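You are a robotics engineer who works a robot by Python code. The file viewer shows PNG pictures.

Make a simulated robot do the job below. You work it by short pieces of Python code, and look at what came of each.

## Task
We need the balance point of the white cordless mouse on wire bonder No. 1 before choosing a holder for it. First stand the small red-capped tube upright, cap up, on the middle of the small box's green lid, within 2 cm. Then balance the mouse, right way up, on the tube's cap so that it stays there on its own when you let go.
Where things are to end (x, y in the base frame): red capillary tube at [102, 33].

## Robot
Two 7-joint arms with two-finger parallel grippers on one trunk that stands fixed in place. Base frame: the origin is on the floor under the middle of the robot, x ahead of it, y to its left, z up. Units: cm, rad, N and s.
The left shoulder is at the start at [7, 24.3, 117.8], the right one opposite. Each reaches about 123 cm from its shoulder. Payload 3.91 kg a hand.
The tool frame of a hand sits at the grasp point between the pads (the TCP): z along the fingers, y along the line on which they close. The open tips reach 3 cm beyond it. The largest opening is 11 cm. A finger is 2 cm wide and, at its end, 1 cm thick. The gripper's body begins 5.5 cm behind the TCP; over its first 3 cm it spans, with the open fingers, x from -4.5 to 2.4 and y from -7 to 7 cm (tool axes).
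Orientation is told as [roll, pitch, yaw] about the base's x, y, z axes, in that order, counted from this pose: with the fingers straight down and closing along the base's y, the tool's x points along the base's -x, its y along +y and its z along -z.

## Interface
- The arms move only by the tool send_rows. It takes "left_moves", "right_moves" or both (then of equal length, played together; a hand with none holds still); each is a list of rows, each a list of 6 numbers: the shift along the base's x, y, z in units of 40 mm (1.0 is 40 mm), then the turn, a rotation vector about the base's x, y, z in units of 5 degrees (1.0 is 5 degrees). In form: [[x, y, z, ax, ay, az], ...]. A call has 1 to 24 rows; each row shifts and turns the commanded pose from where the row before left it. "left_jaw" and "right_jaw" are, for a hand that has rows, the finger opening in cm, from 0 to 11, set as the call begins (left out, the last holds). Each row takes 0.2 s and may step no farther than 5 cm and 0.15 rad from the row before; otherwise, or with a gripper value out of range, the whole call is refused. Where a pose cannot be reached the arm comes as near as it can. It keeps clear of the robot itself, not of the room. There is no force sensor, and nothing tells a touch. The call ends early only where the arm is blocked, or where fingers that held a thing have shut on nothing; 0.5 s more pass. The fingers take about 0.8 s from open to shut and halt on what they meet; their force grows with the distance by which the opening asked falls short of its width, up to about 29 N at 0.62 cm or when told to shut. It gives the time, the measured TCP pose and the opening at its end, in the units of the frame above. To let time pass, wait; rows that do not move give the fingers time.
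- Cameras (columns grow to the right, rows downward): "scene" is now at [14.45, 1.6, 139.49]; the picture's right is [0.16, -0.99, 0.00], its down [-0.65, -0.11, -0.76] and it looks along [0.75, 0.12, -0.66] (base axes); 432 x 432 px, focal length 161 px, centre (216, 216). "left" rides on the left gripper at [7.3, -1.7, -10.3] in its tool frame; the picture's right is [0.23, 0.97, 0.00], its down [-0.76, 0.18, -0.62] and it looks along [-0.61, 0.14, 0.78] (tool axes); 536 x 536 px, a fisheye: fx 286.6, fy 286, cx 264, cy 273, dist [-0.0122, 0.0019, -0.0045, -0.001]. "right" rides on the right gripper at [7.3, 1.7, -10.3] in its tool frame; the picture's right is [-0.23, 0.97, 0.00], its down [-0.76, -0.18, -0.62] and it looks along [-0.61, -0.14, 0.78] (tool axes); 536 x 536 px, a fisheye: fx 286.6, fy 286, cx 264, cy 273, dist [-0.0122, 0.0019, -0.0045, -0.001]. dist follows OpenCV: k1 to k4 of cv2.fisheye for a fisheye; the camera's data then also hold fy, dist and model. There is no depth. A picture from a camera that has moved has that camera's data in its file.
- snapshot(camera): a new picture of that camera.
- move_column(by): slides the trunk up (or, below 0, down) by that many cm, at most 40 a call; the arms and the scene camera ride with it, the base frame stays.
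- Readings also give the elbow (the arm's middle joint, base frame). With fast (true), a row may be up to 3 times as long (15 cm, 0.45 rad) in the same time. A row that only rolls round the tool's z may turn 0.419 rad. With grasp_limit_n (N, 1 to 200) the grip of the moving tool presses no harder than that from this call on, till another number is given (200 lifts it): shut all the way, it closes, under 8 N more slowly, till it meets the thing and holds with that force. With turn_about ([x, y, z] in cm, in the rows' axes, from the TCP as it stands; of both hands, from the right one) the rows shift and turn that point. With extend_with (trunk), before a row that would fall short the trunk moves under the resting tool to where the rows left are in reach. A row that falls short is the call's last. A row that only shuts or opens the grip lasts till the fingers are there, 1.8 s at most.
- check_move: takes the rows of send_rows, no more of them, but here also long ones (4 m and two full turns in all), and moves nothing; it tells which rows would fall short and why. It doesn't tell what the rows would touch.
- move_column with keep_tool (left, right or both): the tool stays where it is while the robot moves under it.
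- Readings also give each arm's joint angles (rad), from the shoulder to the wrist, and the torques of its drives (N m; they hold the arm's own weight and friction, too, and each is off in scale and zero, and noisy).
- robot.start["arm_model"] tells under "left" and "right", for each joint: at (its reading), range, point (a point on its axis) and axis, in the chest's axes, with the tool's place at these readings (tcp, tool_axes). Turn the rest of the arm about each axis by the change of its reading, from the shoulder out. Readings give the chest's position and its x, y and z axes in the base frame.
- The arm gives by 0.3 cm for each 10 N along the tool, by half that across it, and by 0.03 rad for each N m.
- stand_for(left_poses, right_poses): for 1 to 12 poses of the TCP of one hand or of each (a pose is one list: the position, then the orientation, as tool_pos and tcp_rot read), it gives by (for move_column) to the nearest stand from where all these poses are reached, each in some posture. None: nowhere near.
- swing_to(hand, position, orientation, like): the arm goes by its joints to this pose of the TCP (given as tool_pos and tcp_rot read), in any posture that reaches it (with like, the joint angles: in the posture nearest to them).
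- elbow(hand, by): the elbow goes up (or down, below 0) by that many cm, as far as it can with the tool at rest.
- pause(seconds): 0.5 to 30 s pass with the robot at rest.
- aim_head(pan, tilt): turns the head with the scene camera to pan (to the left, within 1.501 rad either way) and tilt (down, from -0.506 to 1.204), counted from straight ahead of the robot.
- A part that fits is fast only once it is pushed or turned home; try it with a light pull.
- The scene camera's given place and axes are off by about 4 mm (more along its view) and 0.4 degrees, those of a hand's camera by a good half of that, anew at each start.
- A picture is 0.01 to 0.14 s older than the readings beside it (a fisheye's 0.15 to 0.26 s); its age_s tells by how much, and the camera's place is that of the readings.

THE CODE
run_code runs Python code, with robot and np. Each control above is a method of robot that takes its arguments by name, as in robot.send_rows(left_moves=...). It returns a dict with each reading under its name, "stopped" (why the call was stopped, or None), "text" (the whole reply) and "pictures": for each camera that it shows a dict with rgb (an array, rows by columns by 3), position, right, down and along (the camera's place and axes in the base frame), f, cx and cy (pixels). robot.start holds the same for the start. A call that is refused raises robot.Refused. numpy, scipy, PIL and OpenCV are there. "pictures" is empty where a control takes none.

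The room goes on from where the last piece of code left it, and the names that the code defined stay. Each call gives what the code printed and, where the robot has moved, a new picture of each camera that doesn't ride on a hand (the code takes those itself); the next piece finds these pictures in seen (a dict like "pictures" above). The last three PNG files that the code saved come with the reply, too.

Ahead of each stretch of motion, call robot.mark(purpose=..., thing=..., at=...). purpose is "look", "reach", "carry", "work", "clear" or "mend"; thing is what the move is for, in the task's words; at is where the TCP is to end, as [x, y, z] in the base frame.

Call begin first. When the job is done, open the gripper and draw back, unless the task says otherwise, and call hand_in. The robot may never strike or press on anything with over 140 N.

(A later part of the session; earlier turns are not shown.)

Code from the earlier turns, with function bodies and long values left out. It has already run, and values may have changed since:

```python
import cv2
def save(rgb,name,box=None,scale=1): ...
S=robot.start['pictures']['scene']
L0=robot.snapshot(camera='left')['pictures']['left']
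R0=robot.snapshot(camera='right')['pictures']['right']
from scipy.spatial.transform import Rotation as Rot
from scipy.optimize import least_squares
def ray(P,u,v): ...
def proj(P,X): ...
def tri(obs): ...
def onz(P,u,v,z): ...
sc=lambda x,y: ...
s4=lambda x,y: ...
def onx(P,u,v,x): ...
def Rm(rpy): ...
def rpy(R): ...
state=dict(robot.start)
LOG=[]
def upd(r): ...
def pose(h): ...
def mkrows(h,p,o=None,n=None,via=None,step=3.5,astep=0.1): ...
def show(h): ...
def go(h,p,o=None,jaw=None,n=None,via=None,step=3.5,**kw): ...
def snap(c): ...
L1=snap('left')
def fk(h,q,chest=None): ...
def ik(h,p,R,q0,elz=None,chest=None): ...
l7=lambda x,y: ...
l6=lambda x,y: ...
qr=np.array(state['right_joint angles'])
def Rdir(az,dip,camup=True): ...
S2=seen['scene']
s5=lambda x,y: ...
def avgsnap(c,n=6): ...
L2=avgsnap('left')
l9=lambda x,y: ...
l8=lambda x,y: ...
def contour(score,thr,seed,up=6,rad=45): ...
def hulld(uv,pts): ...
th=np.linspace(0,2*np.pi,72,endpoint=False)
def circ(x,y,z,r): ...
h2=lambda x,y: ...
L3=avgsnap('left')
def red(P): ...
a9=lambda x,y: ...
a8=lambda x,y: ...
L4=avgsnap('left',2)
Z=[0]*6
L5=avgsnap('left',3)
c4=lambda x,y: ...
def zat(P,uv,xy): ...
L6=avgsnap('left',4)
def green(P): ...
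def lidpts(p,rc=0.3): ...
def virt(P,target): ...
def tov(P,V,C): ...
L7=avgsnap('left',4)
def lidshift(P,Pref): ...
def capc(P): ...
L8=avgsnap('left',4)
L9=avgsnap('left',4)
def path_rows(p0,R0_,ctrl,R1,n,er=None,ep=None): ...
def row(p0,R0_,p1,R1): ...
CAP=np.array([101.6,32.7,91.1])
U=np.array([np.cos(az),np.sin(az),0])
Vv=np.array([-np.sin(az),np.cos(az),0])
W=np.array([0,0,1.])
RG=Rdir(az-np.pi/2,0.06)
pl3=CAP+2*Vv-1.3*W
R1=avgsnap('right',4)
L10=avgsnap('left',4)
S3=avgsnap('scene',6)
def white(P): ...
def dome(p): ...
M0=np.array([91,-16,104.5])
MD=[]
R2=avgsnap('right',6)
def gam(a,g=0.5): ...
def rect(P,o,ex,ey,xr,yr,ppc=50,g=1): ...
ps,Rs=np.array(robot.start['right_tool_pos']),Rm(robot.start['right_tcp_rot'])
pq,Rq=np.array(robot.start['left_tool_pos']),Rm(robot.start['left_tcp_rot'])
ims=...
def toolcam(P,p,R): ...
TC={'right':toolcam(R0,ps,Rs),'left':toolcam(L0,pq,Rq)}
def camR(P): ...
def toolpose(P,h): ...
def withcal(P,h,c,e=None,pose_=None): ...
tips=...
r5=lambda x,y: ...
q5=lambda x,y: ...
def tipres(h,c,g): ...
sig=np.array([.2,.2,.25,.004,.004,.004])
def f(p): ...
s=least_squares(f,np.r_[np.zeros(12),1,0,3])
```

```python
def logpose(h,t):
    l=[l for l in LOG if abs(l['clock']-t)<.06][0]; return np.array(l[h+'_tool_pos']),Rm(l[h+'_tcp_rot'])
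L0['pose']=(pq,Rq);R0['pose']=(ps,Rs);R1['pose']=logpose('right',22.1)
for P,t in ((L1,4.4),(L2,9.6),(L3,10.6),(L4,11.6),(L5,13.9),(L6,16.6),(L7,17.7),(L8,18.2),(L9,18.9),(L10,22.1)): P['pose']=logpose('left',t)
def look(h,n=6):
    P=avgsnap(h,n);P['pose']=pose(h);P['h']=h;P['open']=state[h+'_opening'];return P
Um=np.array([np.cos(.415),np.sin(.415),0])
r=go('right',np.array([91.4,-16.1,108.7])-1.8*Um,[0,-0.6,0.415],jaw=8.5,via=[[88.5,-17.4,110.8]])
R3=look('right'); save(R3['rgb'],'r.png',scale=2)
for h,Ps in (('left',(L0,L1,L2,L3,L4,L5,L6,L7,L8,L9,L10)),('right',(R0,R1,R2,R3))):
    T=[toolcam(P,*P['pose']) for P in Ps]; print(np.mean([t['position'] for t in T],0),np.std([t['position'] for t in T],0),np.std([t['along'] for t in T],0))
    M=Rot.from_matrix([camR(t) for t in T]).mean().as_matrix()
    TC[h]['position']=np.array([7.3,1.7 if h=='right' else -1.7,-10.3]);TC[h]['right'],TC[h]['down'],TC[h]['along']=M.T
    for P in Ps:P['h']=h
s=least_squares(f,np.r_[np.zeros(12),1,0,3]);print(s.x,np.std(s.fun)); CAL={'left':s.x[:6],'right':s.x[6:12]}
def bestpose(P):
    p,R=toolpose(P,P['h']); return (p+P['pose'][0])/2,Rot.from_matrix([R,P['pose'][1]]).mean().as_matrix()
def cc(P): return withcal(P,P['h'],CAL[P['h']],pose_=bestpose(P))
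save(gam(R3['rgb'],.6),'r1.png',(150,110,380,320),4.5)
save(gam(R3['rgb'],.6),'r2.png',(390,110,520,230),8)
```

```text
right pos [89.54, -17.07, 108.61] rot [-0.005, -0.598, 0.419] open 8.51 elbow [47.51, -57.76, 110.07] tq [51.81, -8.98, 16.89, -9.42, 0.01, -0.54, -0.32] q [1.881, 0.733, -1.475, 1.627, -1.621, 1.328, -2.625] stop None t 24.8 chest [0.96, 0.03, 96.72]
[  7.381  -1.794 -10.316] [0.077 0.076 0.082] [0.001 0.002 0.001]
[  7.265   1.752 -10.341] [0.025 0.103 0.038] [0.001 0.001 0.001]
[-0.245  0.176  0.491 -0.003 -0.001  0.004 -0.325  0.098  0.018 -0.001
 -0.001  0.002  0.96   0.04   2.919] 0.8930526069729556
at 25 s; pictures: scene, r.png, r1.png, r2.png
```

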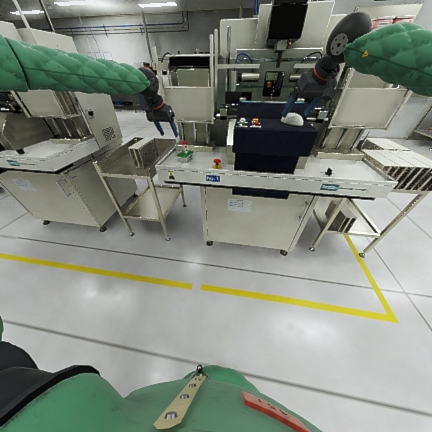

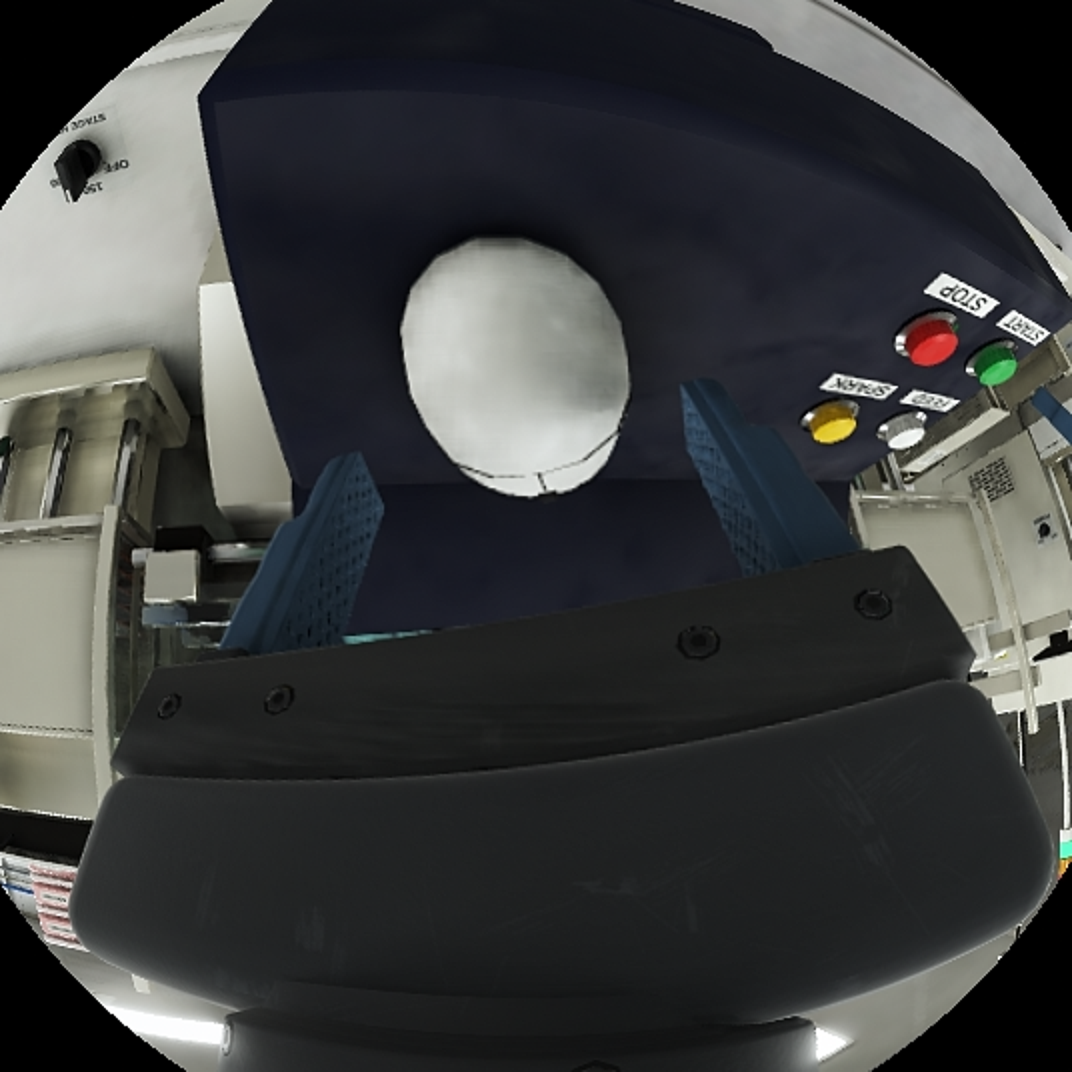

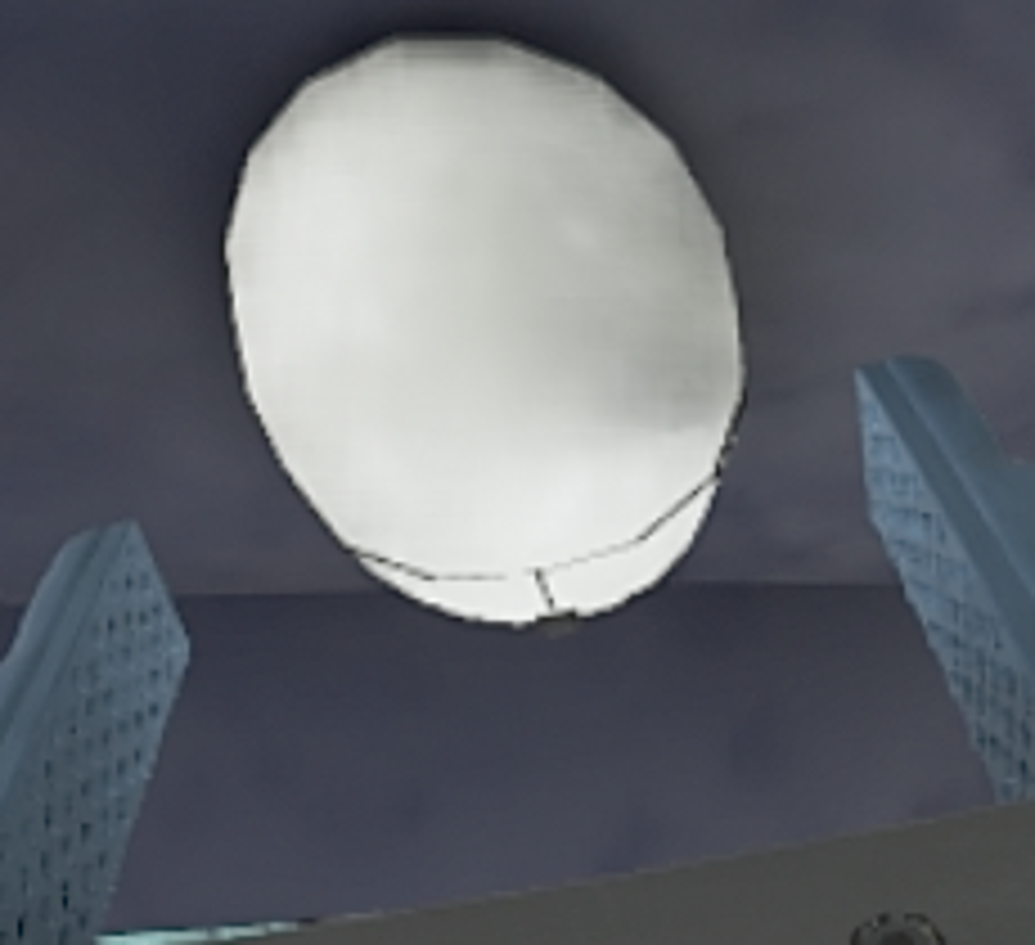

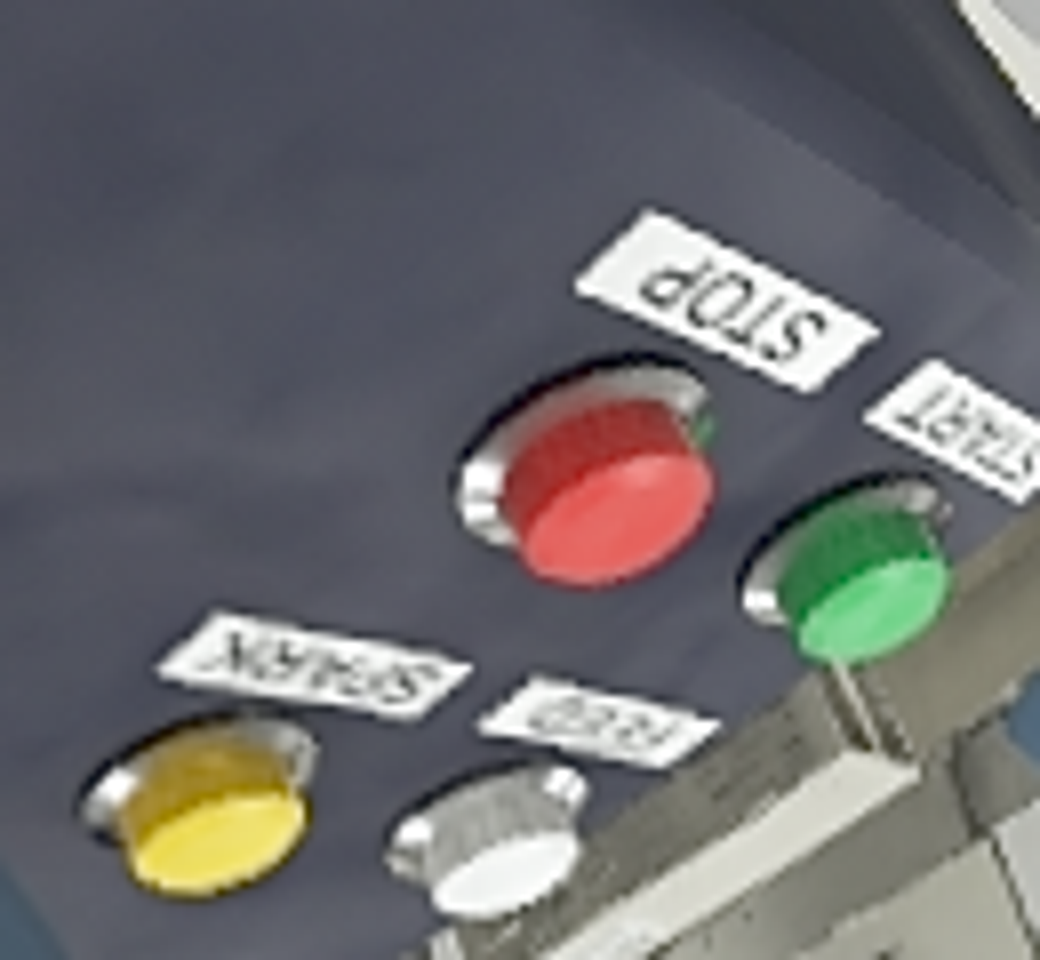

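```python
def Cv(x0,y0,s): return lambda x,y:np.array((x0+x/s-.5,y0+y/s-.5))
A=Cv(355,175,10);B=Cv(380,145,9);Cc=Cv(390,110,8);H=Cv(0,0,2)
feat=[ # on the console plane
 {0:A(318,124),1:B(440,78),2:Cc(648,208)},{0:A(590,158),1:B(710,177),2:Cc(882,330)},{0:A(555,231),1:B(645,237),2:Cc(812,394)},{1:B(376,150),2:Cc(572,287)},
 {0:A(656,171),1:B(771,190),2:Cc(934,358)},{0:A(621,236),1:B(708,250),2:Cc(863,420)},{0:A(886,204),1:B(966,268)},{0:A(848,270),1:B(907,321),2:Cc(1023,504)},
 {1:B(88,464),2:Cc(214,612)},{1:B(34,522),2:Cc(153,674)},{1:B(362,507),2:Cc(476,667)},{1:B(310,559),2:Cc(414,721)},{1:B(374,570),2:Cc(476,730)},{1:B(577,603),2:Cc(663,769)}]
free=[{0:Cv(210,155,8)(625,766),1:r5(555,527),2:Cv(150,110,4.5)(537,571)},{0:H(381,419),1:H(256,317),2:H(201,285)},{0:H(364,590),1:H(243,548),2:H(195,550)},{0:H(326,622),1:H(196,591),2:H(147,600)}]
RP=[R1,R2,R3]; BP=[bestpose(P) for P in RP]
th2=np.linspace(0,2*np.pi,48,endpoint=False)
def mshape(m):
    l,w,h,hb,sk,tp,ins,ex=m
    c,s_=np.cos(th2),np.sin(th2); pts=[np.c_[(l-ins)*c,(w-ins)*s_*(1+tp*c),0*c]]
    for f_ in np.linspace(0,np.pi/2*.97,10):
        rr=np.cos(f_)**ex; zz=np.sin(f_)**ex; xx=rr*c
        pts.append(np.c_[l*xx,w*rr*s_*(1+tp*xx),hb+(h-hb)*zz*(1+sk*xx)])
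    return np.vstack(pts)
def mworld(p): return mshape(p[4:12])@Rot.from_euler('z',p[3]).as_matrix().T+p[:3]
def sil(P,seed,thr=90,rad=110,n=90):
    C=contour(white(P),thr,proj(P,seed),rad=rad); return C[::max(1,len(C)//n)]
def camrays(P,C):
    return np.array([ray(P,*c)[1] for c in C])@camR(P)
def silres(Q,X,rays):
    a=rays.mean(0);a/=np.linalg.norm(a);e1=np.cross(a,[0,1.,0]);e1/=np.linalg.norm(e1);Bm=np.stack([e1,np.cross(a,e1),a],1)
    Y=(X-Q['position'])@camR(Q)@Bm; r=rays@Bm
    return hulld(286*Y[:,:2]/Y[:,2:],286*r[:,:2]/r[:,2:])
SR=[camrays(P,sil(P,M0)) for P in RP]
SS=[camrays(P,sil(P,M0,115,40,40)) for P in (S,S3)]
X0=np.array([tri([(RP[i],*uv) for i,uv in d.items()])[0] for d in feat+free]); print(X0)
se=np.array([.07,.07,.07,.002,.002,.002])
def unpack(p): return p[:12],p[12],p[13:19],p[19:37].reshape(3,6),p[37:43],p[43:].reshape(-1,3)
def f(p):
    m,zc,c,e,es,X=unpack(p); Q=[withcal(P,'right',c,e[i],BP[i]) for i,P in enumerate(RP)]; out=[]
    for j,d in enumerate(feat+free):
        for i,uv in d.items(): out.append((proj(Q[i],X[j])-uv)/.4)
    out.append((X[:len(feat),2]-zc)/.02); Mw=mworld(m)
    for i in range(3): out.append(silres(Q[i],Mw,SR[i])/.7)
    for i,P in enumerate((S,S3)):
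        q=dict(P);q['position']=P['position']+es[3*i:3*i+3]; out.append(silres(q,Mw,SS[i])/1.0)
    out+=[es/.8,(e/se).ravel(),c/sig,tipres('right',c,[.96,.04,2.92]),[(m[7]-.4)/.4,m[8]/.3,m[9]/.1,m[10]/.15,(m[11]-1)/.2]]
    return np.concatenate(out)
p_=np.r_[91.4,-16.1,103.6,.415,5.5,3.1,3.3,.4,0,0,0,1,103.5,CAL['right'],np.zeros(24),X0.ravel()]
s=least_squares(f,p_,loss='soft_l1',max_nfev=60); m,zc,c,e,es,X=unpack(s.x); sd=np.sqrt(np.diag(np.linalg.inv(s.jac.T@s.jac)))
print(m,zc,c,e,es,sep='\n');print('sd',sd[:13],np.std(s.fun)); print(X[len(feat)]); BA1=s.x.copy()
print('tool',BP[2][0]+e[2,:3])
```

```text
[[ 84.135  -4.293 102.745]
 [ 84.138  -0.148 102.764]
 [ 85.194  -0.24  102.853]
 [ 85.496  -3.714 102.377]
 [ 84.114   0.939 102.759]
 [ 85.18    0.88  102.809]
 [ 84.005   4.953 102.826]
 [ 85.193   4.994 102.813]
 [ 90.977  -3.596 102.258]
 [ 91.753  -3.959 102.55 ]
 [ 90.975   0.713 102.289]
 [ 92.121   0.765 102.301]
 [ 91.989   1.752 102.4  ]
 [ 91.694   5.354 102.652]
 [ 92.025 -15.841 106.308]
 [ 98.86  -29.845  91.344]
 [109.369 -31.713 101.985]
 [110.403 -35.258 104.625]]
[ 91.885 -15.89  103.323   0.405   5.614   3.171   3.189   0.002   0.014
   0.008  -0.007   0.928]
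103.01532213303983
[-0.317  0.073  0.016 -0.002 -0.002  0.   ]
[[-0.018  0.053  0.021  0.     0.001  0.   ]
 [ 0.094 -0.022 -0.046 -0.    -0.     0.   ]
 [-0.048 -0.029  0.032 -0.    -0.001 -0.   ]]
[ 0.101  0.477 -0.821  0.044  0.46  -1.091]
sd [0.155 0.069 0.136 0.006 0.1   0.033 0.131 0.204 0.063 0.013 0.025 0.066
 0.131] 0.7412264825631072
[ 92.392 -15.65  106.389]
tool [ 89.499 -17.059 108.688]
at 25 s; pictures: none, as the robot has not moved
```

```python
Um=np.array([np.cos(.408),np.sin(.408),0])
tgt=np.array([91.85,-15.9,106.3])-0.95*Um
d=tgt-(BP[2][0]+e[2,:3])
r=go('right',pose('right')[0]+d,[0,-0.6,0.41],jaw=7.6,n=4)
R4=look('right'); save(gam(R4['rgb'],.7),'r.png',scale=2)
save(gam(R4['rgb'],.6),'r1.png',(150,110,380,340),4.5)
save(gam(R4['rgb'],.6),'r2.png',(400,120,536,240),8)
```

```text
right pos [91.02, -16.16, 106.18] rot [-0.001, -0.603, 0.406] open 7.6 elbow [48.15, -56.85, 109.8] tq [51.58, -8.42, 17.36, -8.12, -0.08, -0.62, -0.43] q [1.866, 0.719, -1.504, 1.616, -1.642, 1.286, -2.609] stop None t 25.9 chest [0.97, 0.06, 96.74]
at 26 s; pictures: scene, r.png, r1.png, r2.png
```

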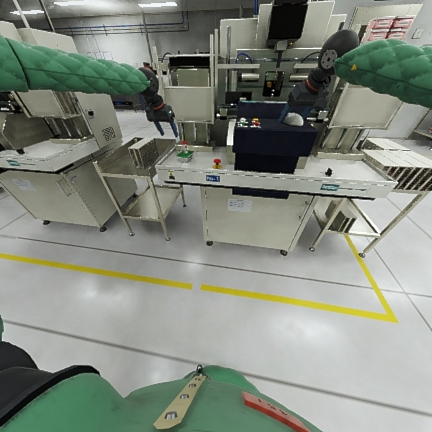

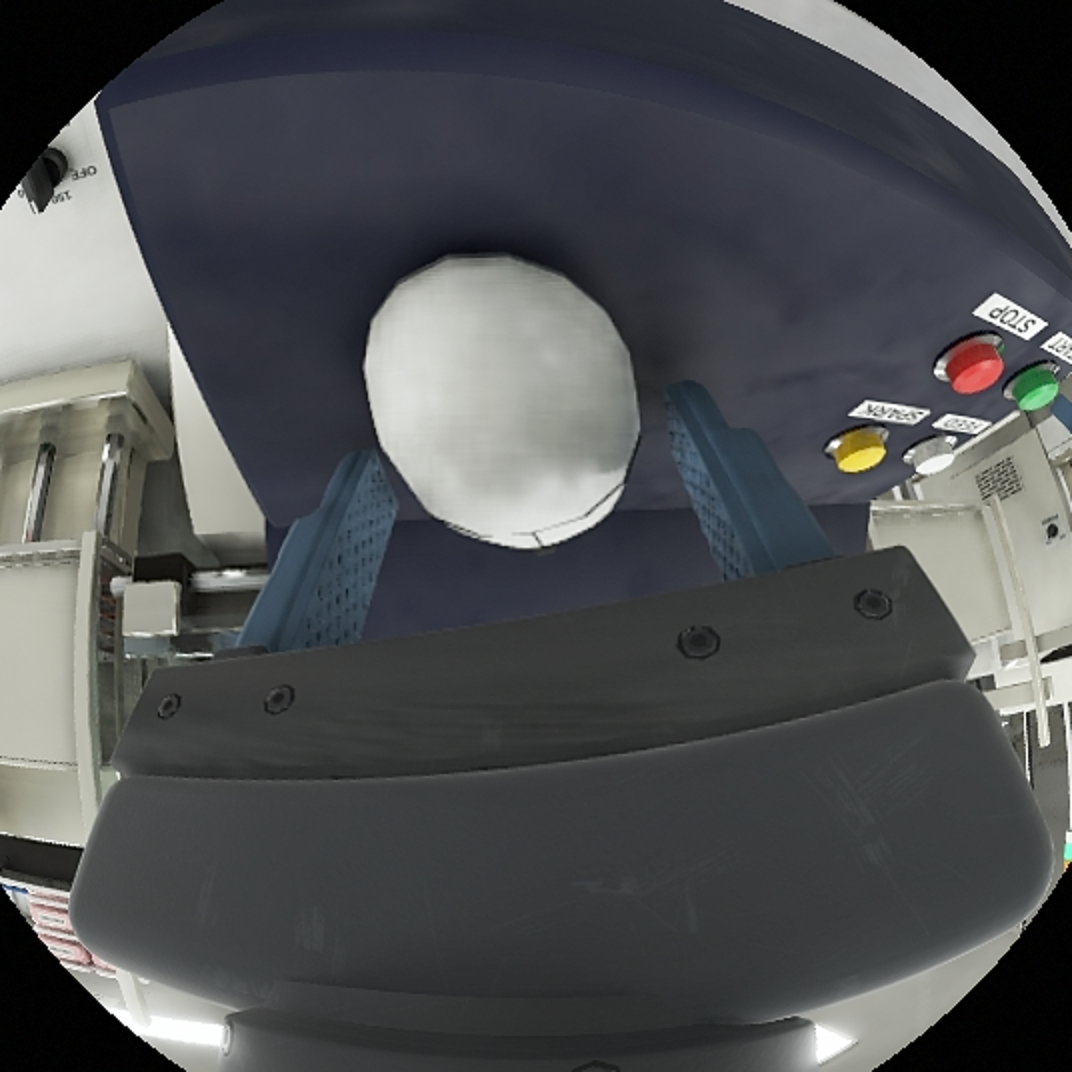

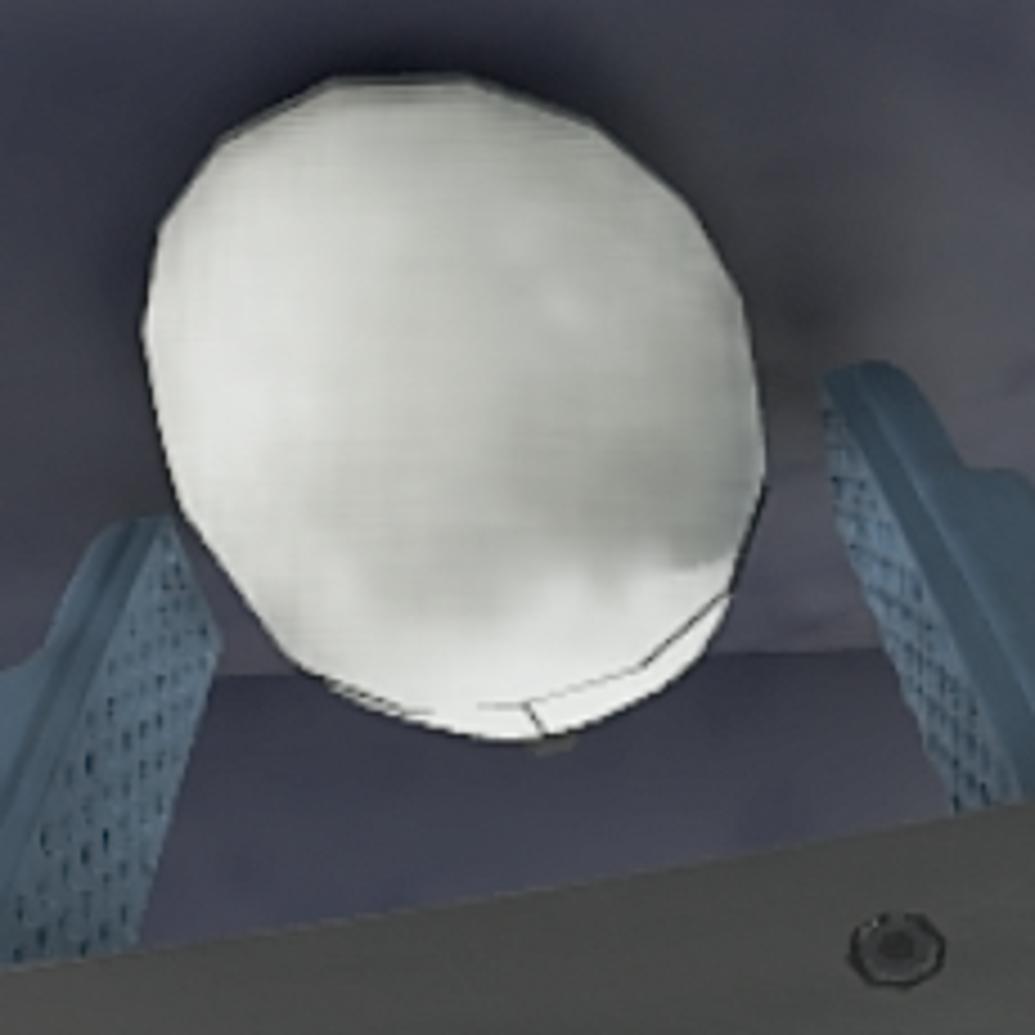

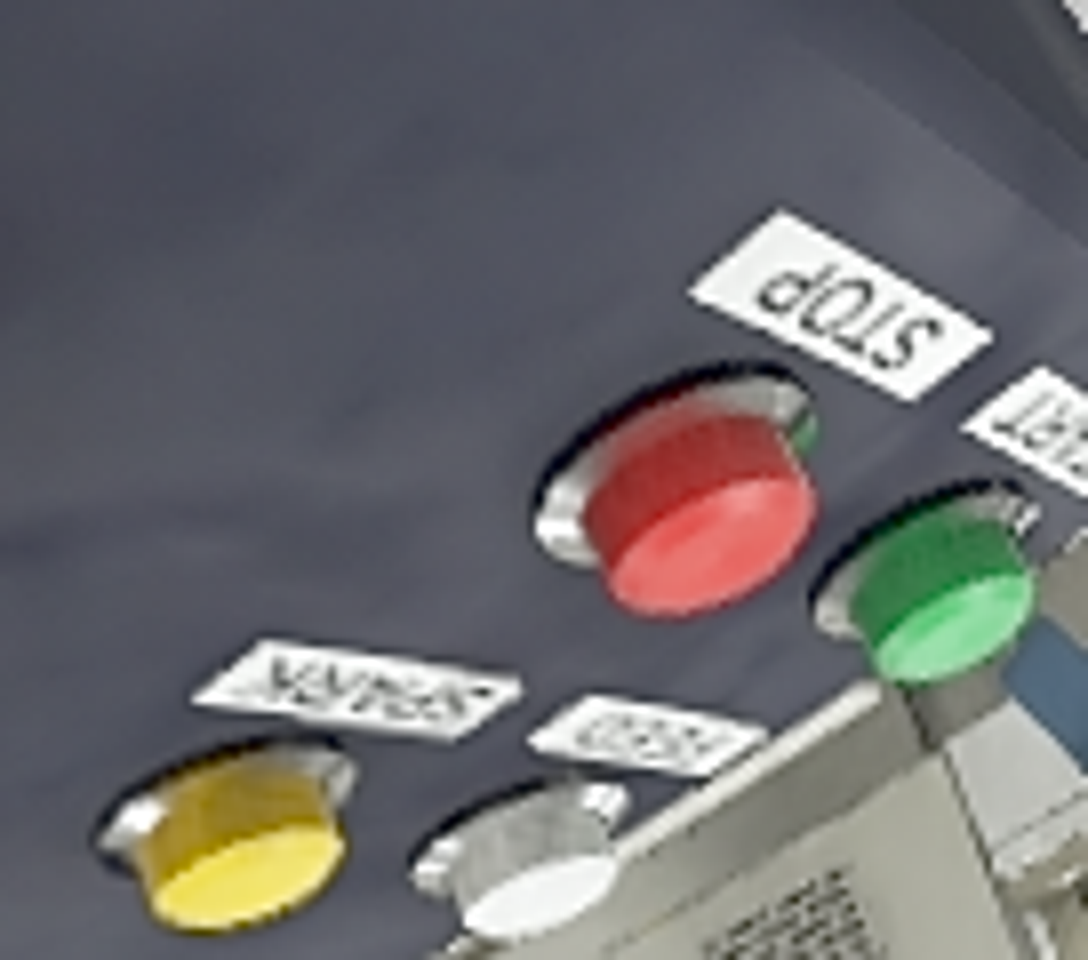

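```python
Dd=Cv(400,120,8); E=Cv(150,110,4.5)
for j,uv in {0:(780,208),1:(997,335),2:(910,403),3:(686,293),4:(1040,364),5:(958,428),8:(263,639),9:(187,698),10:(527,687),11:(452,742),12:(523,741),13:(704,779)}.items(): feat[j][3]=Dd(*uv)
free[0][3]=E(524,705); free[2][3]=H(177,582); free[3][3]=H(124,633)
free+=[{1:r5(447,96),2:E(397,36),3:E(330,82)},{1:r5(530,97),2:E(500,38),3:E(471,82)},{1:r5(325,188),2:E(249,155),3:E(160,231)},{2:E(225,247),3:E(143,327)},{2:E(724,232),3:E(743,300)}]
RP=[R1,R2,R3,R4]; BP=[bestpose(P) for P in RP]; SR=[camrays(P,sil(P,M0,75)) for P in RP]
X0=np.array([tri([(RP[i],*uv) for i,uv in d.items()])[0] for d in feat+free])
def unpack(p): return p[:12],p[12],p[13:19],p[19:43].reshape(4,6),p[43:49],p[49:].reshape(-1,3)
def f(p):
    m,zc,c,e,es,X=unpack(p); Q=[withcal(P,'right',c,e[i],BP[i]) for i,P in enumerate(RP)]; out=[]
    for j,d in enumerate(feat+free):
        for i,uv in d.items(): out.append((proj(Q[i],X[j])-uv)/.5)
    out.append((X[:len(feat),2]-zc)/.02); Mw=mworld(m)
    for i in range(4): out.append(silres(Q[i],Mw,SR[i])/.9)
    for i,P in enumerate((S,S3)):
        q=dict(P);q['position']=P['position']+es[3*i:3*i+3]; out.append(silres(q,Mw,SS[i])/1.0)
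    out+=[es/.8,(e/se).ravel(),c/sig,tipres('right',c,[.96,.04,2.92]),[(m[7]-.2)/.4,m[8]/.3,m[9]/.1,m[10]/.15,(m[11]-1)/.2]]
    return np.concatenate(out)
p_=np.r_[BA1[:19],np.zeros(30),X0.ravel()]; p_[7]=.1
s=least_squares(f,p_,loss='soft_l1',max_nfev=50); m,zc,c,e,es,X=unpack(s.x); sd=np.sqrt(np.diag(np.linalg.inv(s.jac.T@s.jac)))
print(m,zc,c,e,es,sep='\n');print('sd',sd[:13],np.std(s.fun)); BA2=s.x.copy(); CAL['right']=c.copy()
Rz=Rot.from_euler('z',m[3]).as_matrix(); print((X[len(feat):]-m[:3])@Rz)
pt=BP[3][0]+e[3,:3]; Rt=Rot.from_rotvec(e[3,3:]).as_matrix()@BP[3][1]; print('tool',pt,rpy(Rt))
print('low corner in mouse frame',(pt+Rt@[.96,0,2.92]-m[:3])@Rz,'above console',(pt+Rt@[.96,0,2.92])[2]-zc)
```

```text
[ 91.991 -15.832 103.2     0.402   5.661   3.192   3.099  -0.002   0.036
  -0.001  -0.014   0.888]
102.90696989168718
[-0.314  0.047  0.018 -0.004 -0.002  0.   ]
[[-0.046  0.041  0.025  0.     0.001  0.   ]
 [ 0.104 -0.002 -0.085 -0.001  0.001 -0.   ]
 [-0.014  0.002 -0.027 -0.001  0.    -0.001]
 [-0.001 -0.047  0.122  0.001 -0.003  0.001]]
[-0.044  0.592 -0.838  0.024  0.55  -1.21 ]
sd [0.124 0.059 0.126 0.006 0.097 0.032 0.109 0.195 0.054 0.012 0.024 0.059
 0.125] 0.6072626119187737
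[[  0.349   0.04    3.208]
 [  1.137 -15.408 -11.709]
 [ 10.469 -21.541  -1.333]
 [  9.808 -25.16    1.366]
 [ -6.015   0.111   0.201]
 [ -5.276   1.078  -0.215]
 [ -4.724  -1.835   0.033]
 [ -3.086  -2.73   -0.271]
 [ -1.733   3.128   0.074]]
tool [ 90.971 -16.189 106.351] [-0.    -0.607  0.407]
low corner in mouse frame [-0.202  0.074  0.204] above console 0.497751108115537
at 26 s; pictures: none, as the robot has not moved
```

```python
Vm=np.cross(W,Um)
def nudge(h,d,rv=(0,0,0),n=2,extra=0,**kw):
    rw=np.r_[np.array(d)/4/n,np.array(rv)/np.radians(5)/n].tolist()
    if 'jaw' in kw: kw[h+'_jaw']=kw.pop('jaw')
    r=upd(robot.send_rows(**{h+'_moves':[rw]*n+[Z]*extra},**kw)); show(h); return r
nudge('right',0.08*Um-0.07*Vm-0.27*W,jaw=6.9)
r=upd(robot.send_rows(right_moves=[Z],right_jaw=0,grasp_limit_n=1.2)); show('right')
R5=look('right'); save(gam(R5['rgb'],.6),'r1.png',(150,110,380,340),4.5)
MS=mshape(m[4:12]); MREL=(Rt.T@(m[:3]-pt),Rt.T@Rz)
QT=withcal(TC['right'],'right',CAL['right'],pose_=(np.zeros(3),np.eye(3)))
def inhand(P,thr=75):
    C=contour(white(P),thr,(250,200),rad=120);C=C[::len(C)//200]; rays=camrays(P,C)
    def f(x): return np.r_[silres(QT,(MS@Rot.from_rotvec(x[3:]).as_matrix().T+x[:3])@MREL[1].T+MREL[0],rays),x[:3]/1,x[3:]/.3]
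    s=least_squares(f,np.zeros(6)); return s.x,np.std(s.fun)
print(inhand(R4),inhand(R5))
```

```text
right pos [91.05, -16.29, 106.07] rot [0.0, -0.604, 0.406] open 6.9 elbow [48.2, -57.08, 109.42] tq [51.23, -10.17, 16.08, -9.51, -0.08, -0.65, -0.28] q [1.862, 0.719, -1.504, 1.611, -1.642, 1.285, -2.613] stop None t 26.8 chest [0.96, 0.05, 96.74]
right pos [91.07, -16.26, 106.07] rot [0.0, -0.601, 0.406] open 6.17 elbow [48.52, -57.07, 109.69] tq [49.97, -8.21, 17.03, -8.41, 0.03, -0.09, -0.43] q [1.862, 0.717, -1.503, 1.609, -1.639, 1.286, -2.616] stop None t 27.7 chest [0.94, 0.06, 96.74]
(array([-0.009, -0.002, -0.004, -0.007,  0.003,  0.   ]), np.float64(0.7029799027621747)) (array([-0.075, -0.091,  0.296,  0.041, -0.018, -0.035]), np.float64(2.119720283704143))
at 28 s; pictures: scene, r1.png
```

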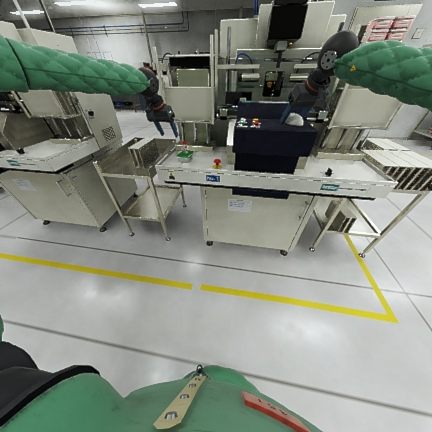

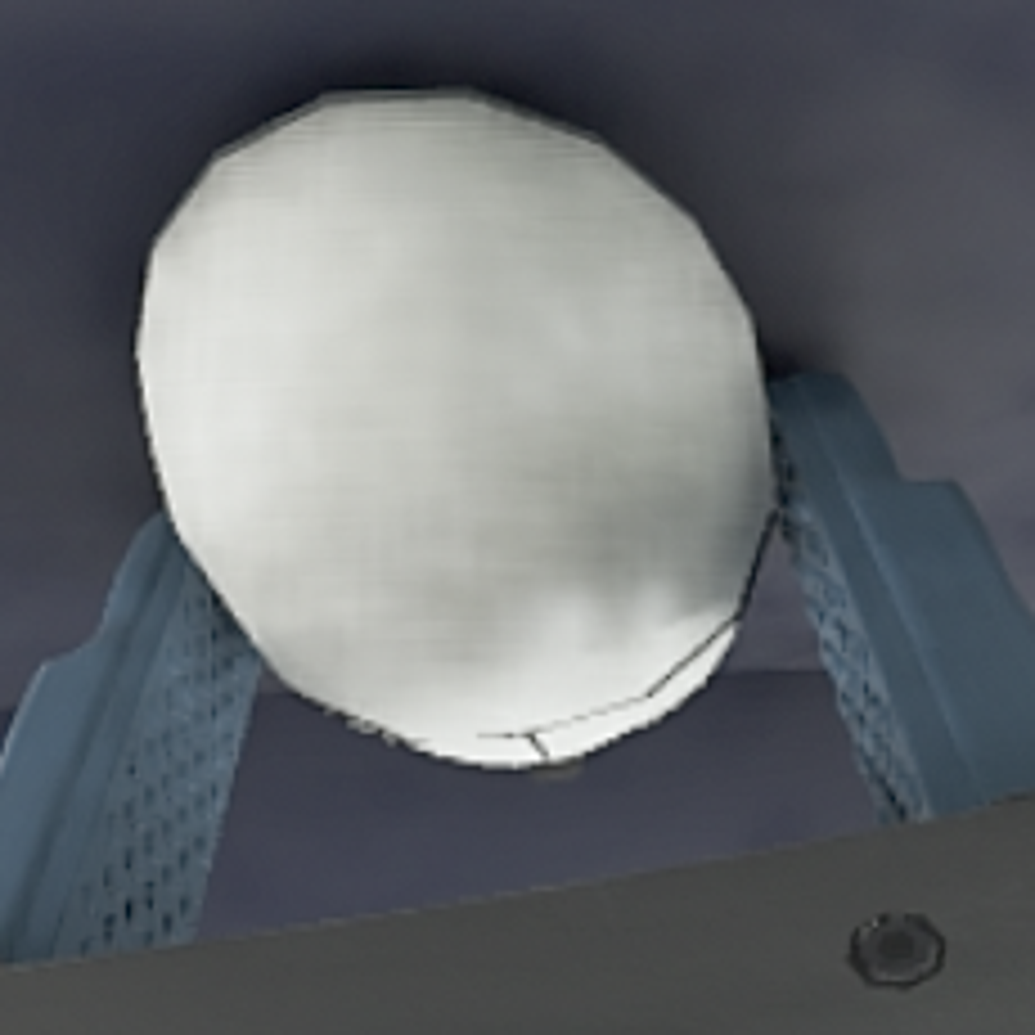

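```python
def white(P):
    a=np.asarray(P['rgb'],float); return a[...,0]-2*np.maximum(0,a[...,2]-a[...,0])
def inhand(P,thr=65):
    C=contour(white(P),thr,(250,200),rad=125);C=C[::len(C)//200]; rays=camrays(P,C)
    def f(x): return np.r_[silres(QT,(MS@Rot.from_rotvec(x[3:]).as_matrix().T+x[:3])@MREL[1].T+MREL[0],rays),x[:3]/1,x[3:]/.3]
    s=least_squares(f,np.zeros(6),loss='soft_l1'); return s.x,np.std(s.fun),C.min(0),C.max(0)
robot.mark(purpose='carry',thing='white cordless mouse',at=[100.8,32.3,94.2])
nudge('right',0.75*W,n=4,extra=2)
R6=look('right'); 
print(inhand(R4),inhand(R5),inhand(R6),sep='\n')
save(gam(R6['rgb'],.6),'r1.png',(150,110,380,340),4.5)
def diffim(P,Q): 
    a=gam(P['rgb'],.6).mean(2);b=gam(Q['rgb'],.6).mean(2); return np.dstack([a,b,b])
save(diffim(R5,R6),'d.png',scale=2)
```

```text
right pos [91.11, -16.36, 106.66] rot [0.001, -0.6, 0.409] open 6.21 elbow [48.38, -56.83, 109.43] tq [53.84, -8.18, 17.2, -9.41, -0.12, -0.61, -0.42] q [1.868, 0.716, -1.499, 1.604, -1.634, 1.295, -2.62] stop None t 29.0 chest [0.98, 0.05, 96.74]
(array([-0.021,  0.001,  0.   , -0.011,  0.   ,  0.001]), np.float64(0.6452835679145141), array([181.25 , 128.583]), array([319.25 , 273.917]))
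(array([-0.169, -0.018,  0.362, -0.001, -0.008, -0.008]), np.float64(2.2396998521577633), array([179.75, 131.75]), array([318.417, 280.25 ]))
(array([-0.201, -0.049,  0.367,  0.008, -0.007, -0.013]), np.float64(2.1569675262426156), array([179.083, 131.75 ]), array([318.417, 280.25 ]))
at 29 s; pictures: scene, r1.png, d.png
```

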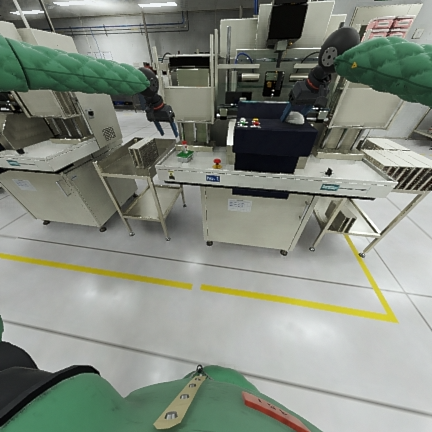

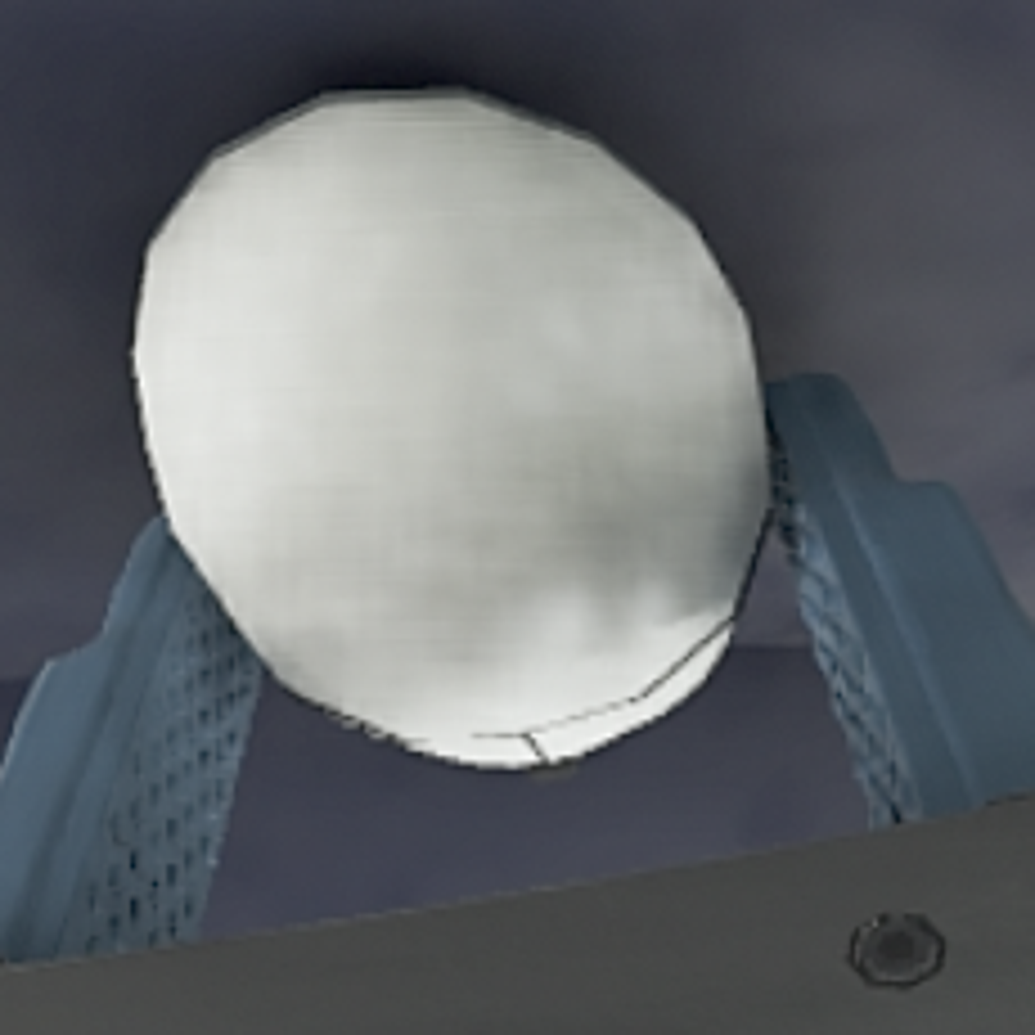

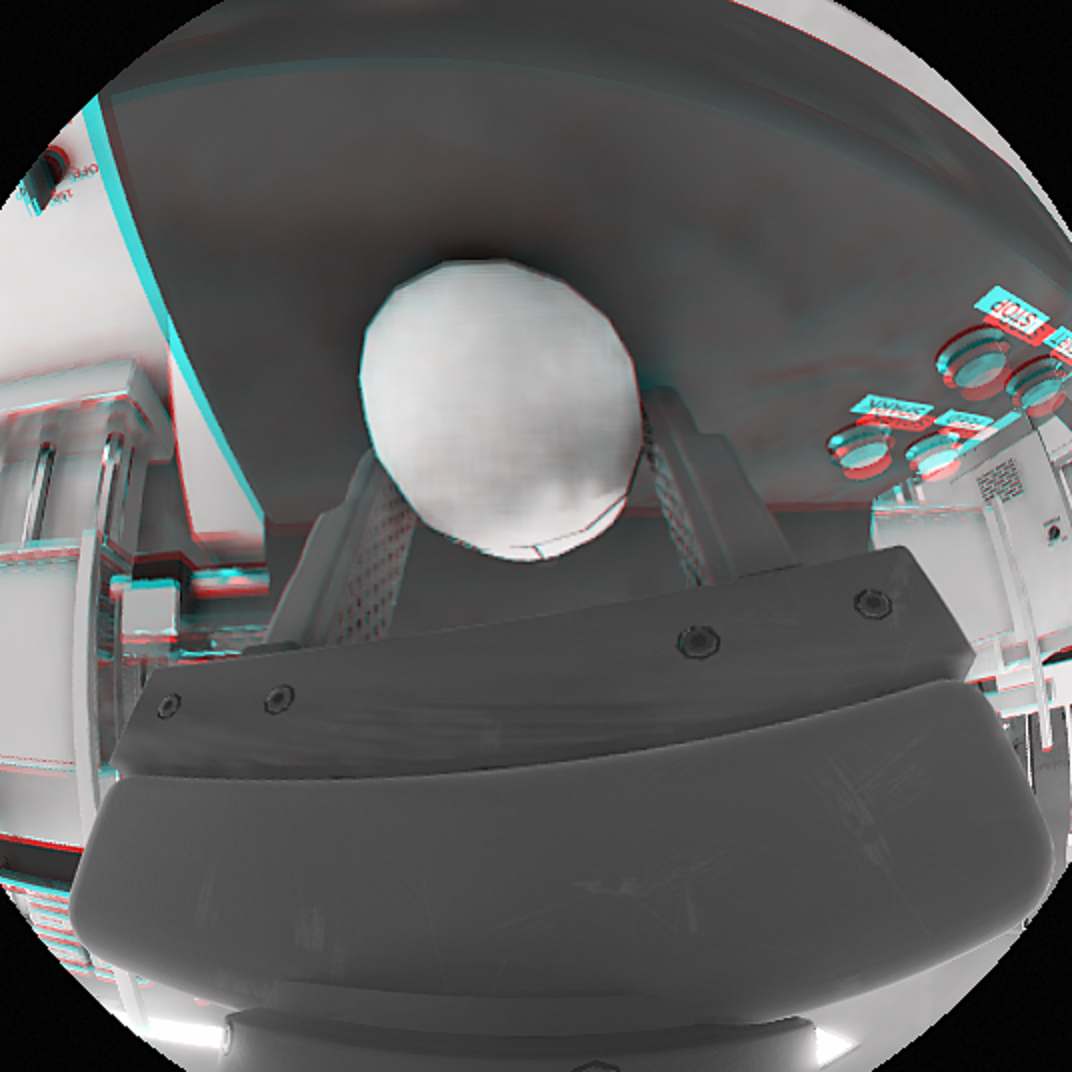

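```python
az=0.5; ql=np.array(state['left_joint angles'])
pl2=CAP+9*Vv+3*W; RS=Rdir(az-np.pi/2,0.2)
qs,err,el=ik('left',pl2,RS,np.array([-1.0,2.3,.55,1.3,.95,.85,-2.1]));print(qs,err,el,rpy(RS))
qg,err,el=ik('left',pl3,RG,qs);print(qg,err,el)
def boxp(x,y,z): return np.array([[a,b,c] for a in np.linspace(*x,3) for b in np.linspace(*y,5) for c in np.linspace(*z,3)])
GP=np.vstack([boxp((-1,1),(3.5,5),(-5.5,3)),boxp((-1,1),(-5,-3.5),(-5.5,3)),boxp((-4.5,3.5),(-8,8),(-13,-5.5)),boxp((3,10),(-4.5,1),(-16,-9)),boxp((-5,5),(-5,5),(-24,-13))])
for t in np.linspace(0,1,11):
    p,R,pts,_=fk('left',ql+(qs-ql)*t); G=GP@R.T+p
    print(round(t,1),p,'minz',G[:,2].min().round(1),'maxx',G[:,0].max().round(1),'cap',np.linalg.norm(G-CAP,axis=1).min().round(1),'wrist',pts[5])
```

```text
[-0.949  2.403  0.421  1.29   0.785  0.933 -1.995] 8.00899465118556e-06 [ 42.517  59.382 117.846] [-0.     1.371  2.071]
[-1.12   2.437  0.574  1.246  0.931  0.922 -2.145] 8.416432372759068e-06 [ 46.805  57.588 112.434]
0.0 [94.622 37.888 98.666] minz 95.5 maxx 98.1 cap 7.8 wrist [ 87.128  39.416 116.059]
0.1 [98.41  39.842 98.328] minz 94.3 maxx 102.8 cap 5.5 wrist [ 87.716  40.949 113.995]
0.2 [101.558  41.444  98.503] minz 93.6 maxx 106.7 cap 5.5 wrist [ 88.196  42.541 111.968]
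0.3 [103.965  42.541  98.973] minz 93.4 maxx 109.3 cap 7.4 wrist [ 88.57   44.188 109.987]
0.4 [105.561  43.062  99.491] minz 93.6 maxx 110.6 cap 8.8 wrist [ 88.837  45.887 108.057]
0.5 [106.301  43.029  99.815] minz 93.9 maxx 110.9 cap 9.8 wrist [ 89.002  47.634 106.184]
0.6 [106.165  42.556  99.744] minz 92.3 maxx 109.7 cap 11.2 wrist [ 89.064  49.424 104.374]
0.7 [105.154  41.832  99.139] minz 91.3 maxx 109.2 cap 11.5 wrist [ 89.027  51.254 102.632]
0.8 [103.296  41.095  97.951] minz 90.9 maxx 108.4 cap 8.5 wrist [ 88.894  53.119 100.965]
0.9 [100.644  40.604  96.225] minz 90.8 maxx 106.4 cap 6.0 wrist [88.668 55.016 99.375]
1.0 [97.285 40.598 94.1  ] minz 90.8 maxx 103.2 cap 7.3 wrist [88.351 56.94  97.87 ]
at 29 s; pictures: none, as the robot has not moved
```

```python
pl,Rl=pose('left'); pf,Rf,_,_=fk('left',ql); bias=pl-pf
pl2=CAP+9.5*Vv+2.5*W
qs,err,el=ik('left',pl2-bias,RS,qs)
N=24; t=np.linspace(0,1,N+1); ee=0.75*t+0.25*(0.5-0.5*np.cos(np.pi*t)); PS=[];q=ql.copy()
for a in ee:
    qn=ql+(qs-ql)*a; pw=pl+(pl2-pl)*np.array([a,a,a**2])+np.array([-1,1,0])*np.sin(np.pi*a)
    x=least_squares(lambda x:np.r_[fk('left',np.r_[x,qn[4:]])[0]+bias-pw,.3*(x-qn[:4])],qn[:4]).x
    q=np.r_[x,qn[4:]]; R=Rot.from_matrix(fk('left',q)[1]).as_matrix(); PS.append((pw,R)); G=GP@R.T+pw
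    print(round(a,2),q.round(2),'minz',G[:,2].min().round(1),'maxx',G[:,0].max().round(1),'cap',np.linalg.norm(G-CAP,axis=1).min().round(1))
PS[0]=(pl,Rl);PS[-1]=(pl2,RS)
rowsL=[row(*PS[i],*PS[i+1]) for i in range(N)]
print(np.linalg.norm(np.array(rowsL)[:,3:],axis=1).max()*np.radians(5))
print(robot.check_move(left_moves=rowsL)['text'])
```

```text
0.0 [-0.91  2.38  0.88  1.42  1.93 -1.06  0.32] minz 95.0 maxx 99.0 cap 6.7
0.03 [-0.9   2.37  0.87  1.46  1.9  -0.99  0.24] minz 94.7 maxx 99.1 cap 6.9
0.07 [-0.88  2.35  0.85  1.49  1.86 -0.93  0.16] minz 94.5 maxx 99.6 cap 7.1
0.1 [-0.87  2.33  0.83  1.52  1.81 -0.85  0.08] minz 94.1 maxx 100.0 cap 7.3
0.14 [-0.85  2.31  0.81  1.55  1.77 -0.78 -0.01] minz 93.8 maxx 100.3 cap 7.4
0.18 [-0.84  2.29  0.79  1.58  1.72 -0.7  -0.11] minz 93.4 maxx 100.6 cap 7.6
0.22 [-0.83  2.28  0.77  1.61  1.68 -0.61 -0.2 ] minz 93.0 maxx 100.7 cap 7.7
0.27 [-0.82  2.26  0.74  1.63  1.62 -0.53 -0.3 ] minz 92.6 maxx 100.8 cap 7.8
0.31 [-0.81  2.24  0.72  1.65  1.57 -0.44 -0.41] minz 92.2 maxx 100.7 cap 7.9
0.36 [-0.81  2.23  0.7   1.66  1.52 -0.35 -0.52] minz 91.8 maxx 100.6 cap 8.0
0.41 [-0.8   2.22  0.67  1.67  1.47 -0.26 -0.62] minz 91.5 maxx 100.5 cap 8.1
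0.45 [-0.8   2.21  0.65  1.68  1.41 -0.16 -0.73] minz 91.3 maxx 100.3 cap 8.2
0.5 [-0.81  2.21  0.62  1.67  1.36 -0.07 -0.84] minz 91.2 maxx 100.0 cap 8.2
0.55 [-0.81  2.21  0.6   1.67  1.3   0.03 -0.95] minz 90.6 maxx 99.6 cap 8.3
0.59 [-0.81  2.21  0.58  1.65  1.25  0.12 -1.06] minz 89.5 maxx 99.1 cap 8.3
0.64 [-0.82  2.22  0.55  1.63  1.19  0.21 -1.17] minz 88.6 maxx 98.7 cap 8.4
0.69 [-0.83  2.23  0.53  1.61  1.14  0.3  -1.28] minz 88.0 maxx 99.5 cap 8.4
0.73 [-0.84  2.25  0.51  1.58  1.09  0.39 -1.38] minz 87.7 maxx 100.2 cap 8.5
0.78 [-0.85  2.26  0.49  1.55  1.04  0.48 -1.48] minz 87.6 maxx 100.9 cap 8.4
0.82 [-0.86  2.28  0.48  1.52  0.99  0.56 -1.58] minz 87.7 maxx 101.4 cap 8.2
0.86 [-0.87  2.3   0.46  1.48  0.94  0.64 -1.68] minz 88.0 maxx 101.9 cap 7.9
0.9 [-0.89  2.32  0.45  1.44  0.9   0.72 -1.76] minz 88.5 maxx 102.3 cap 7.8
0.93 [-0.9   2.34  0.43  1.4   0.86  0.79 -1.85] minz 89.0 maxx 102.6 cap 7.7
0.97 [-0.91  2.36  0.42  1.36  0.82  0.86 -1.93] minz 89.6 maxx 102.8 cap 7.6
1.0 [-0.93  2.38  0.41  1.32  0.78  0.92 -2.  ] minz 90.3 maxx 102.9 cap 7.7
0.1755673734842582
every row is in reach
at 29 s; pictures: scene
```

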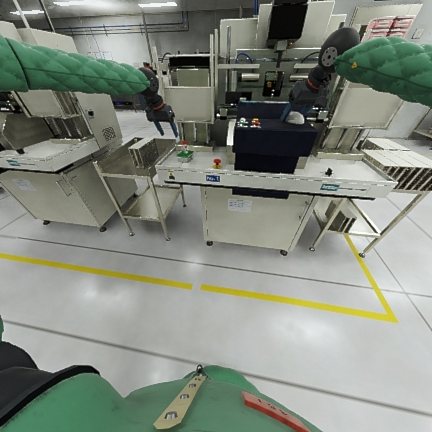

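```python
N=31; t=np.linspace(0,1,N+1); ee=0.75*t+0.25*(0.5-0.5*np.cos(np.pi*t)); PS=[]
for a in ee:
    qn=ql+(qs-ql)*a; pw=pl+(pl2-pl)*np.array([a,a,a**2])+np.array([-1,1,0.5])*np.sin(np.pi*a)
    x=least_squares(lambda x:np.r_[fk('left',np.r_[x,qn[4:]])[0]+bias-pw,.3*(x-qn[:4])],qn[:4]).x
    PS.append((pw,Rot.from_matrix(fk('left',np.r_[x,qn[4:]])[1]).as_matrix()))
PS[0]=(pl,Rl);PS[-1]=(pl2,RS)
rowsL=[row(*PS[i],*PS[i+1]) for i in range(N)]
print(np.linalg.norm(np.array(rowsL)[:,3:],axis=1).max()*np.radians(5))
tx=robot.check_move(left_moves=rowsL[:24])['text'];print(tx)
if 'every row' in tx:
    robot.mark(purpose='reach',thing='white cordless mouse (guard under its ends while it is balanced)',at=[float(v) for v in pl3.round(1)])
    r=upd(robot.send_rows(left_moves=rowsL[:24])); show('left')
    tx=robot.check_move(left_moves=rowsL[24:])['text'];print(tx)
    if r['stopped'] is None and 'every row' in tx:
        r=upd(robot.send_rows(left_moves=rowsL[24:])); show('left')
    show('right')
    L11=look('left'); save(L11['rgb'],'l.png',scale=2)
    R7=look('right'); print(inhand(R7)); save(diffim(R6,R7),'d.png',(150,110,380,340),4.5)
```

```text
0.13587127770803392
every row is in reach
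left pos [96.12, 41.01, 95.2] rot [1.349, 0.9, -2.508] open 6.97 elbow [36.38, 64.82, 117.22] tq [41.99, 18.65, 12.69, -6.72, 0.61, 0.55, 0.4] q [-0.871, 2.253, 0.52, 1.532, 0.983, 0.511, -1.548] stop None t 34.2 chest [0.99, 0.13, 96.68]
every row is in reach
left pos [96.95, 40.91, 93.39] rot [-0.012, 1.376, 2.052] open 6.97 elbow [40.18, 62.14, 116.1] tq [46.09, 15.97, 11.13, -8.38, 0.91, 0.37, 0.24] q [-0.97, 2.327, 0.532, 1.323, 0.654, 0.881, -1.948] stop None t 36.2 chest [1.01, 0.11, 96.7]
right pos [91.1, -16.34, 106.67] rot [0.001, -0.6, 0.407] open 6.21 elbow [48.37, -56.66, 109.92] tq [53.4, -8.22, 17.82, -8.32, 0.02, -0.47, -0.32] q [1.868, 0.716, -1.499, 1.604, -1.634, 1.295, -2.62] stop None t 36.2 chest [1.01, 0.11, 96.7]
(array([-0.204, -0.048,  0.368,  0.007, -0.007, -0.012]), np.float64(2.1568385557498715), array([179.083, 131.75 ]), array([318.583, 280.083]))
at 36 s; pictures: scene, l.png, d.png
```

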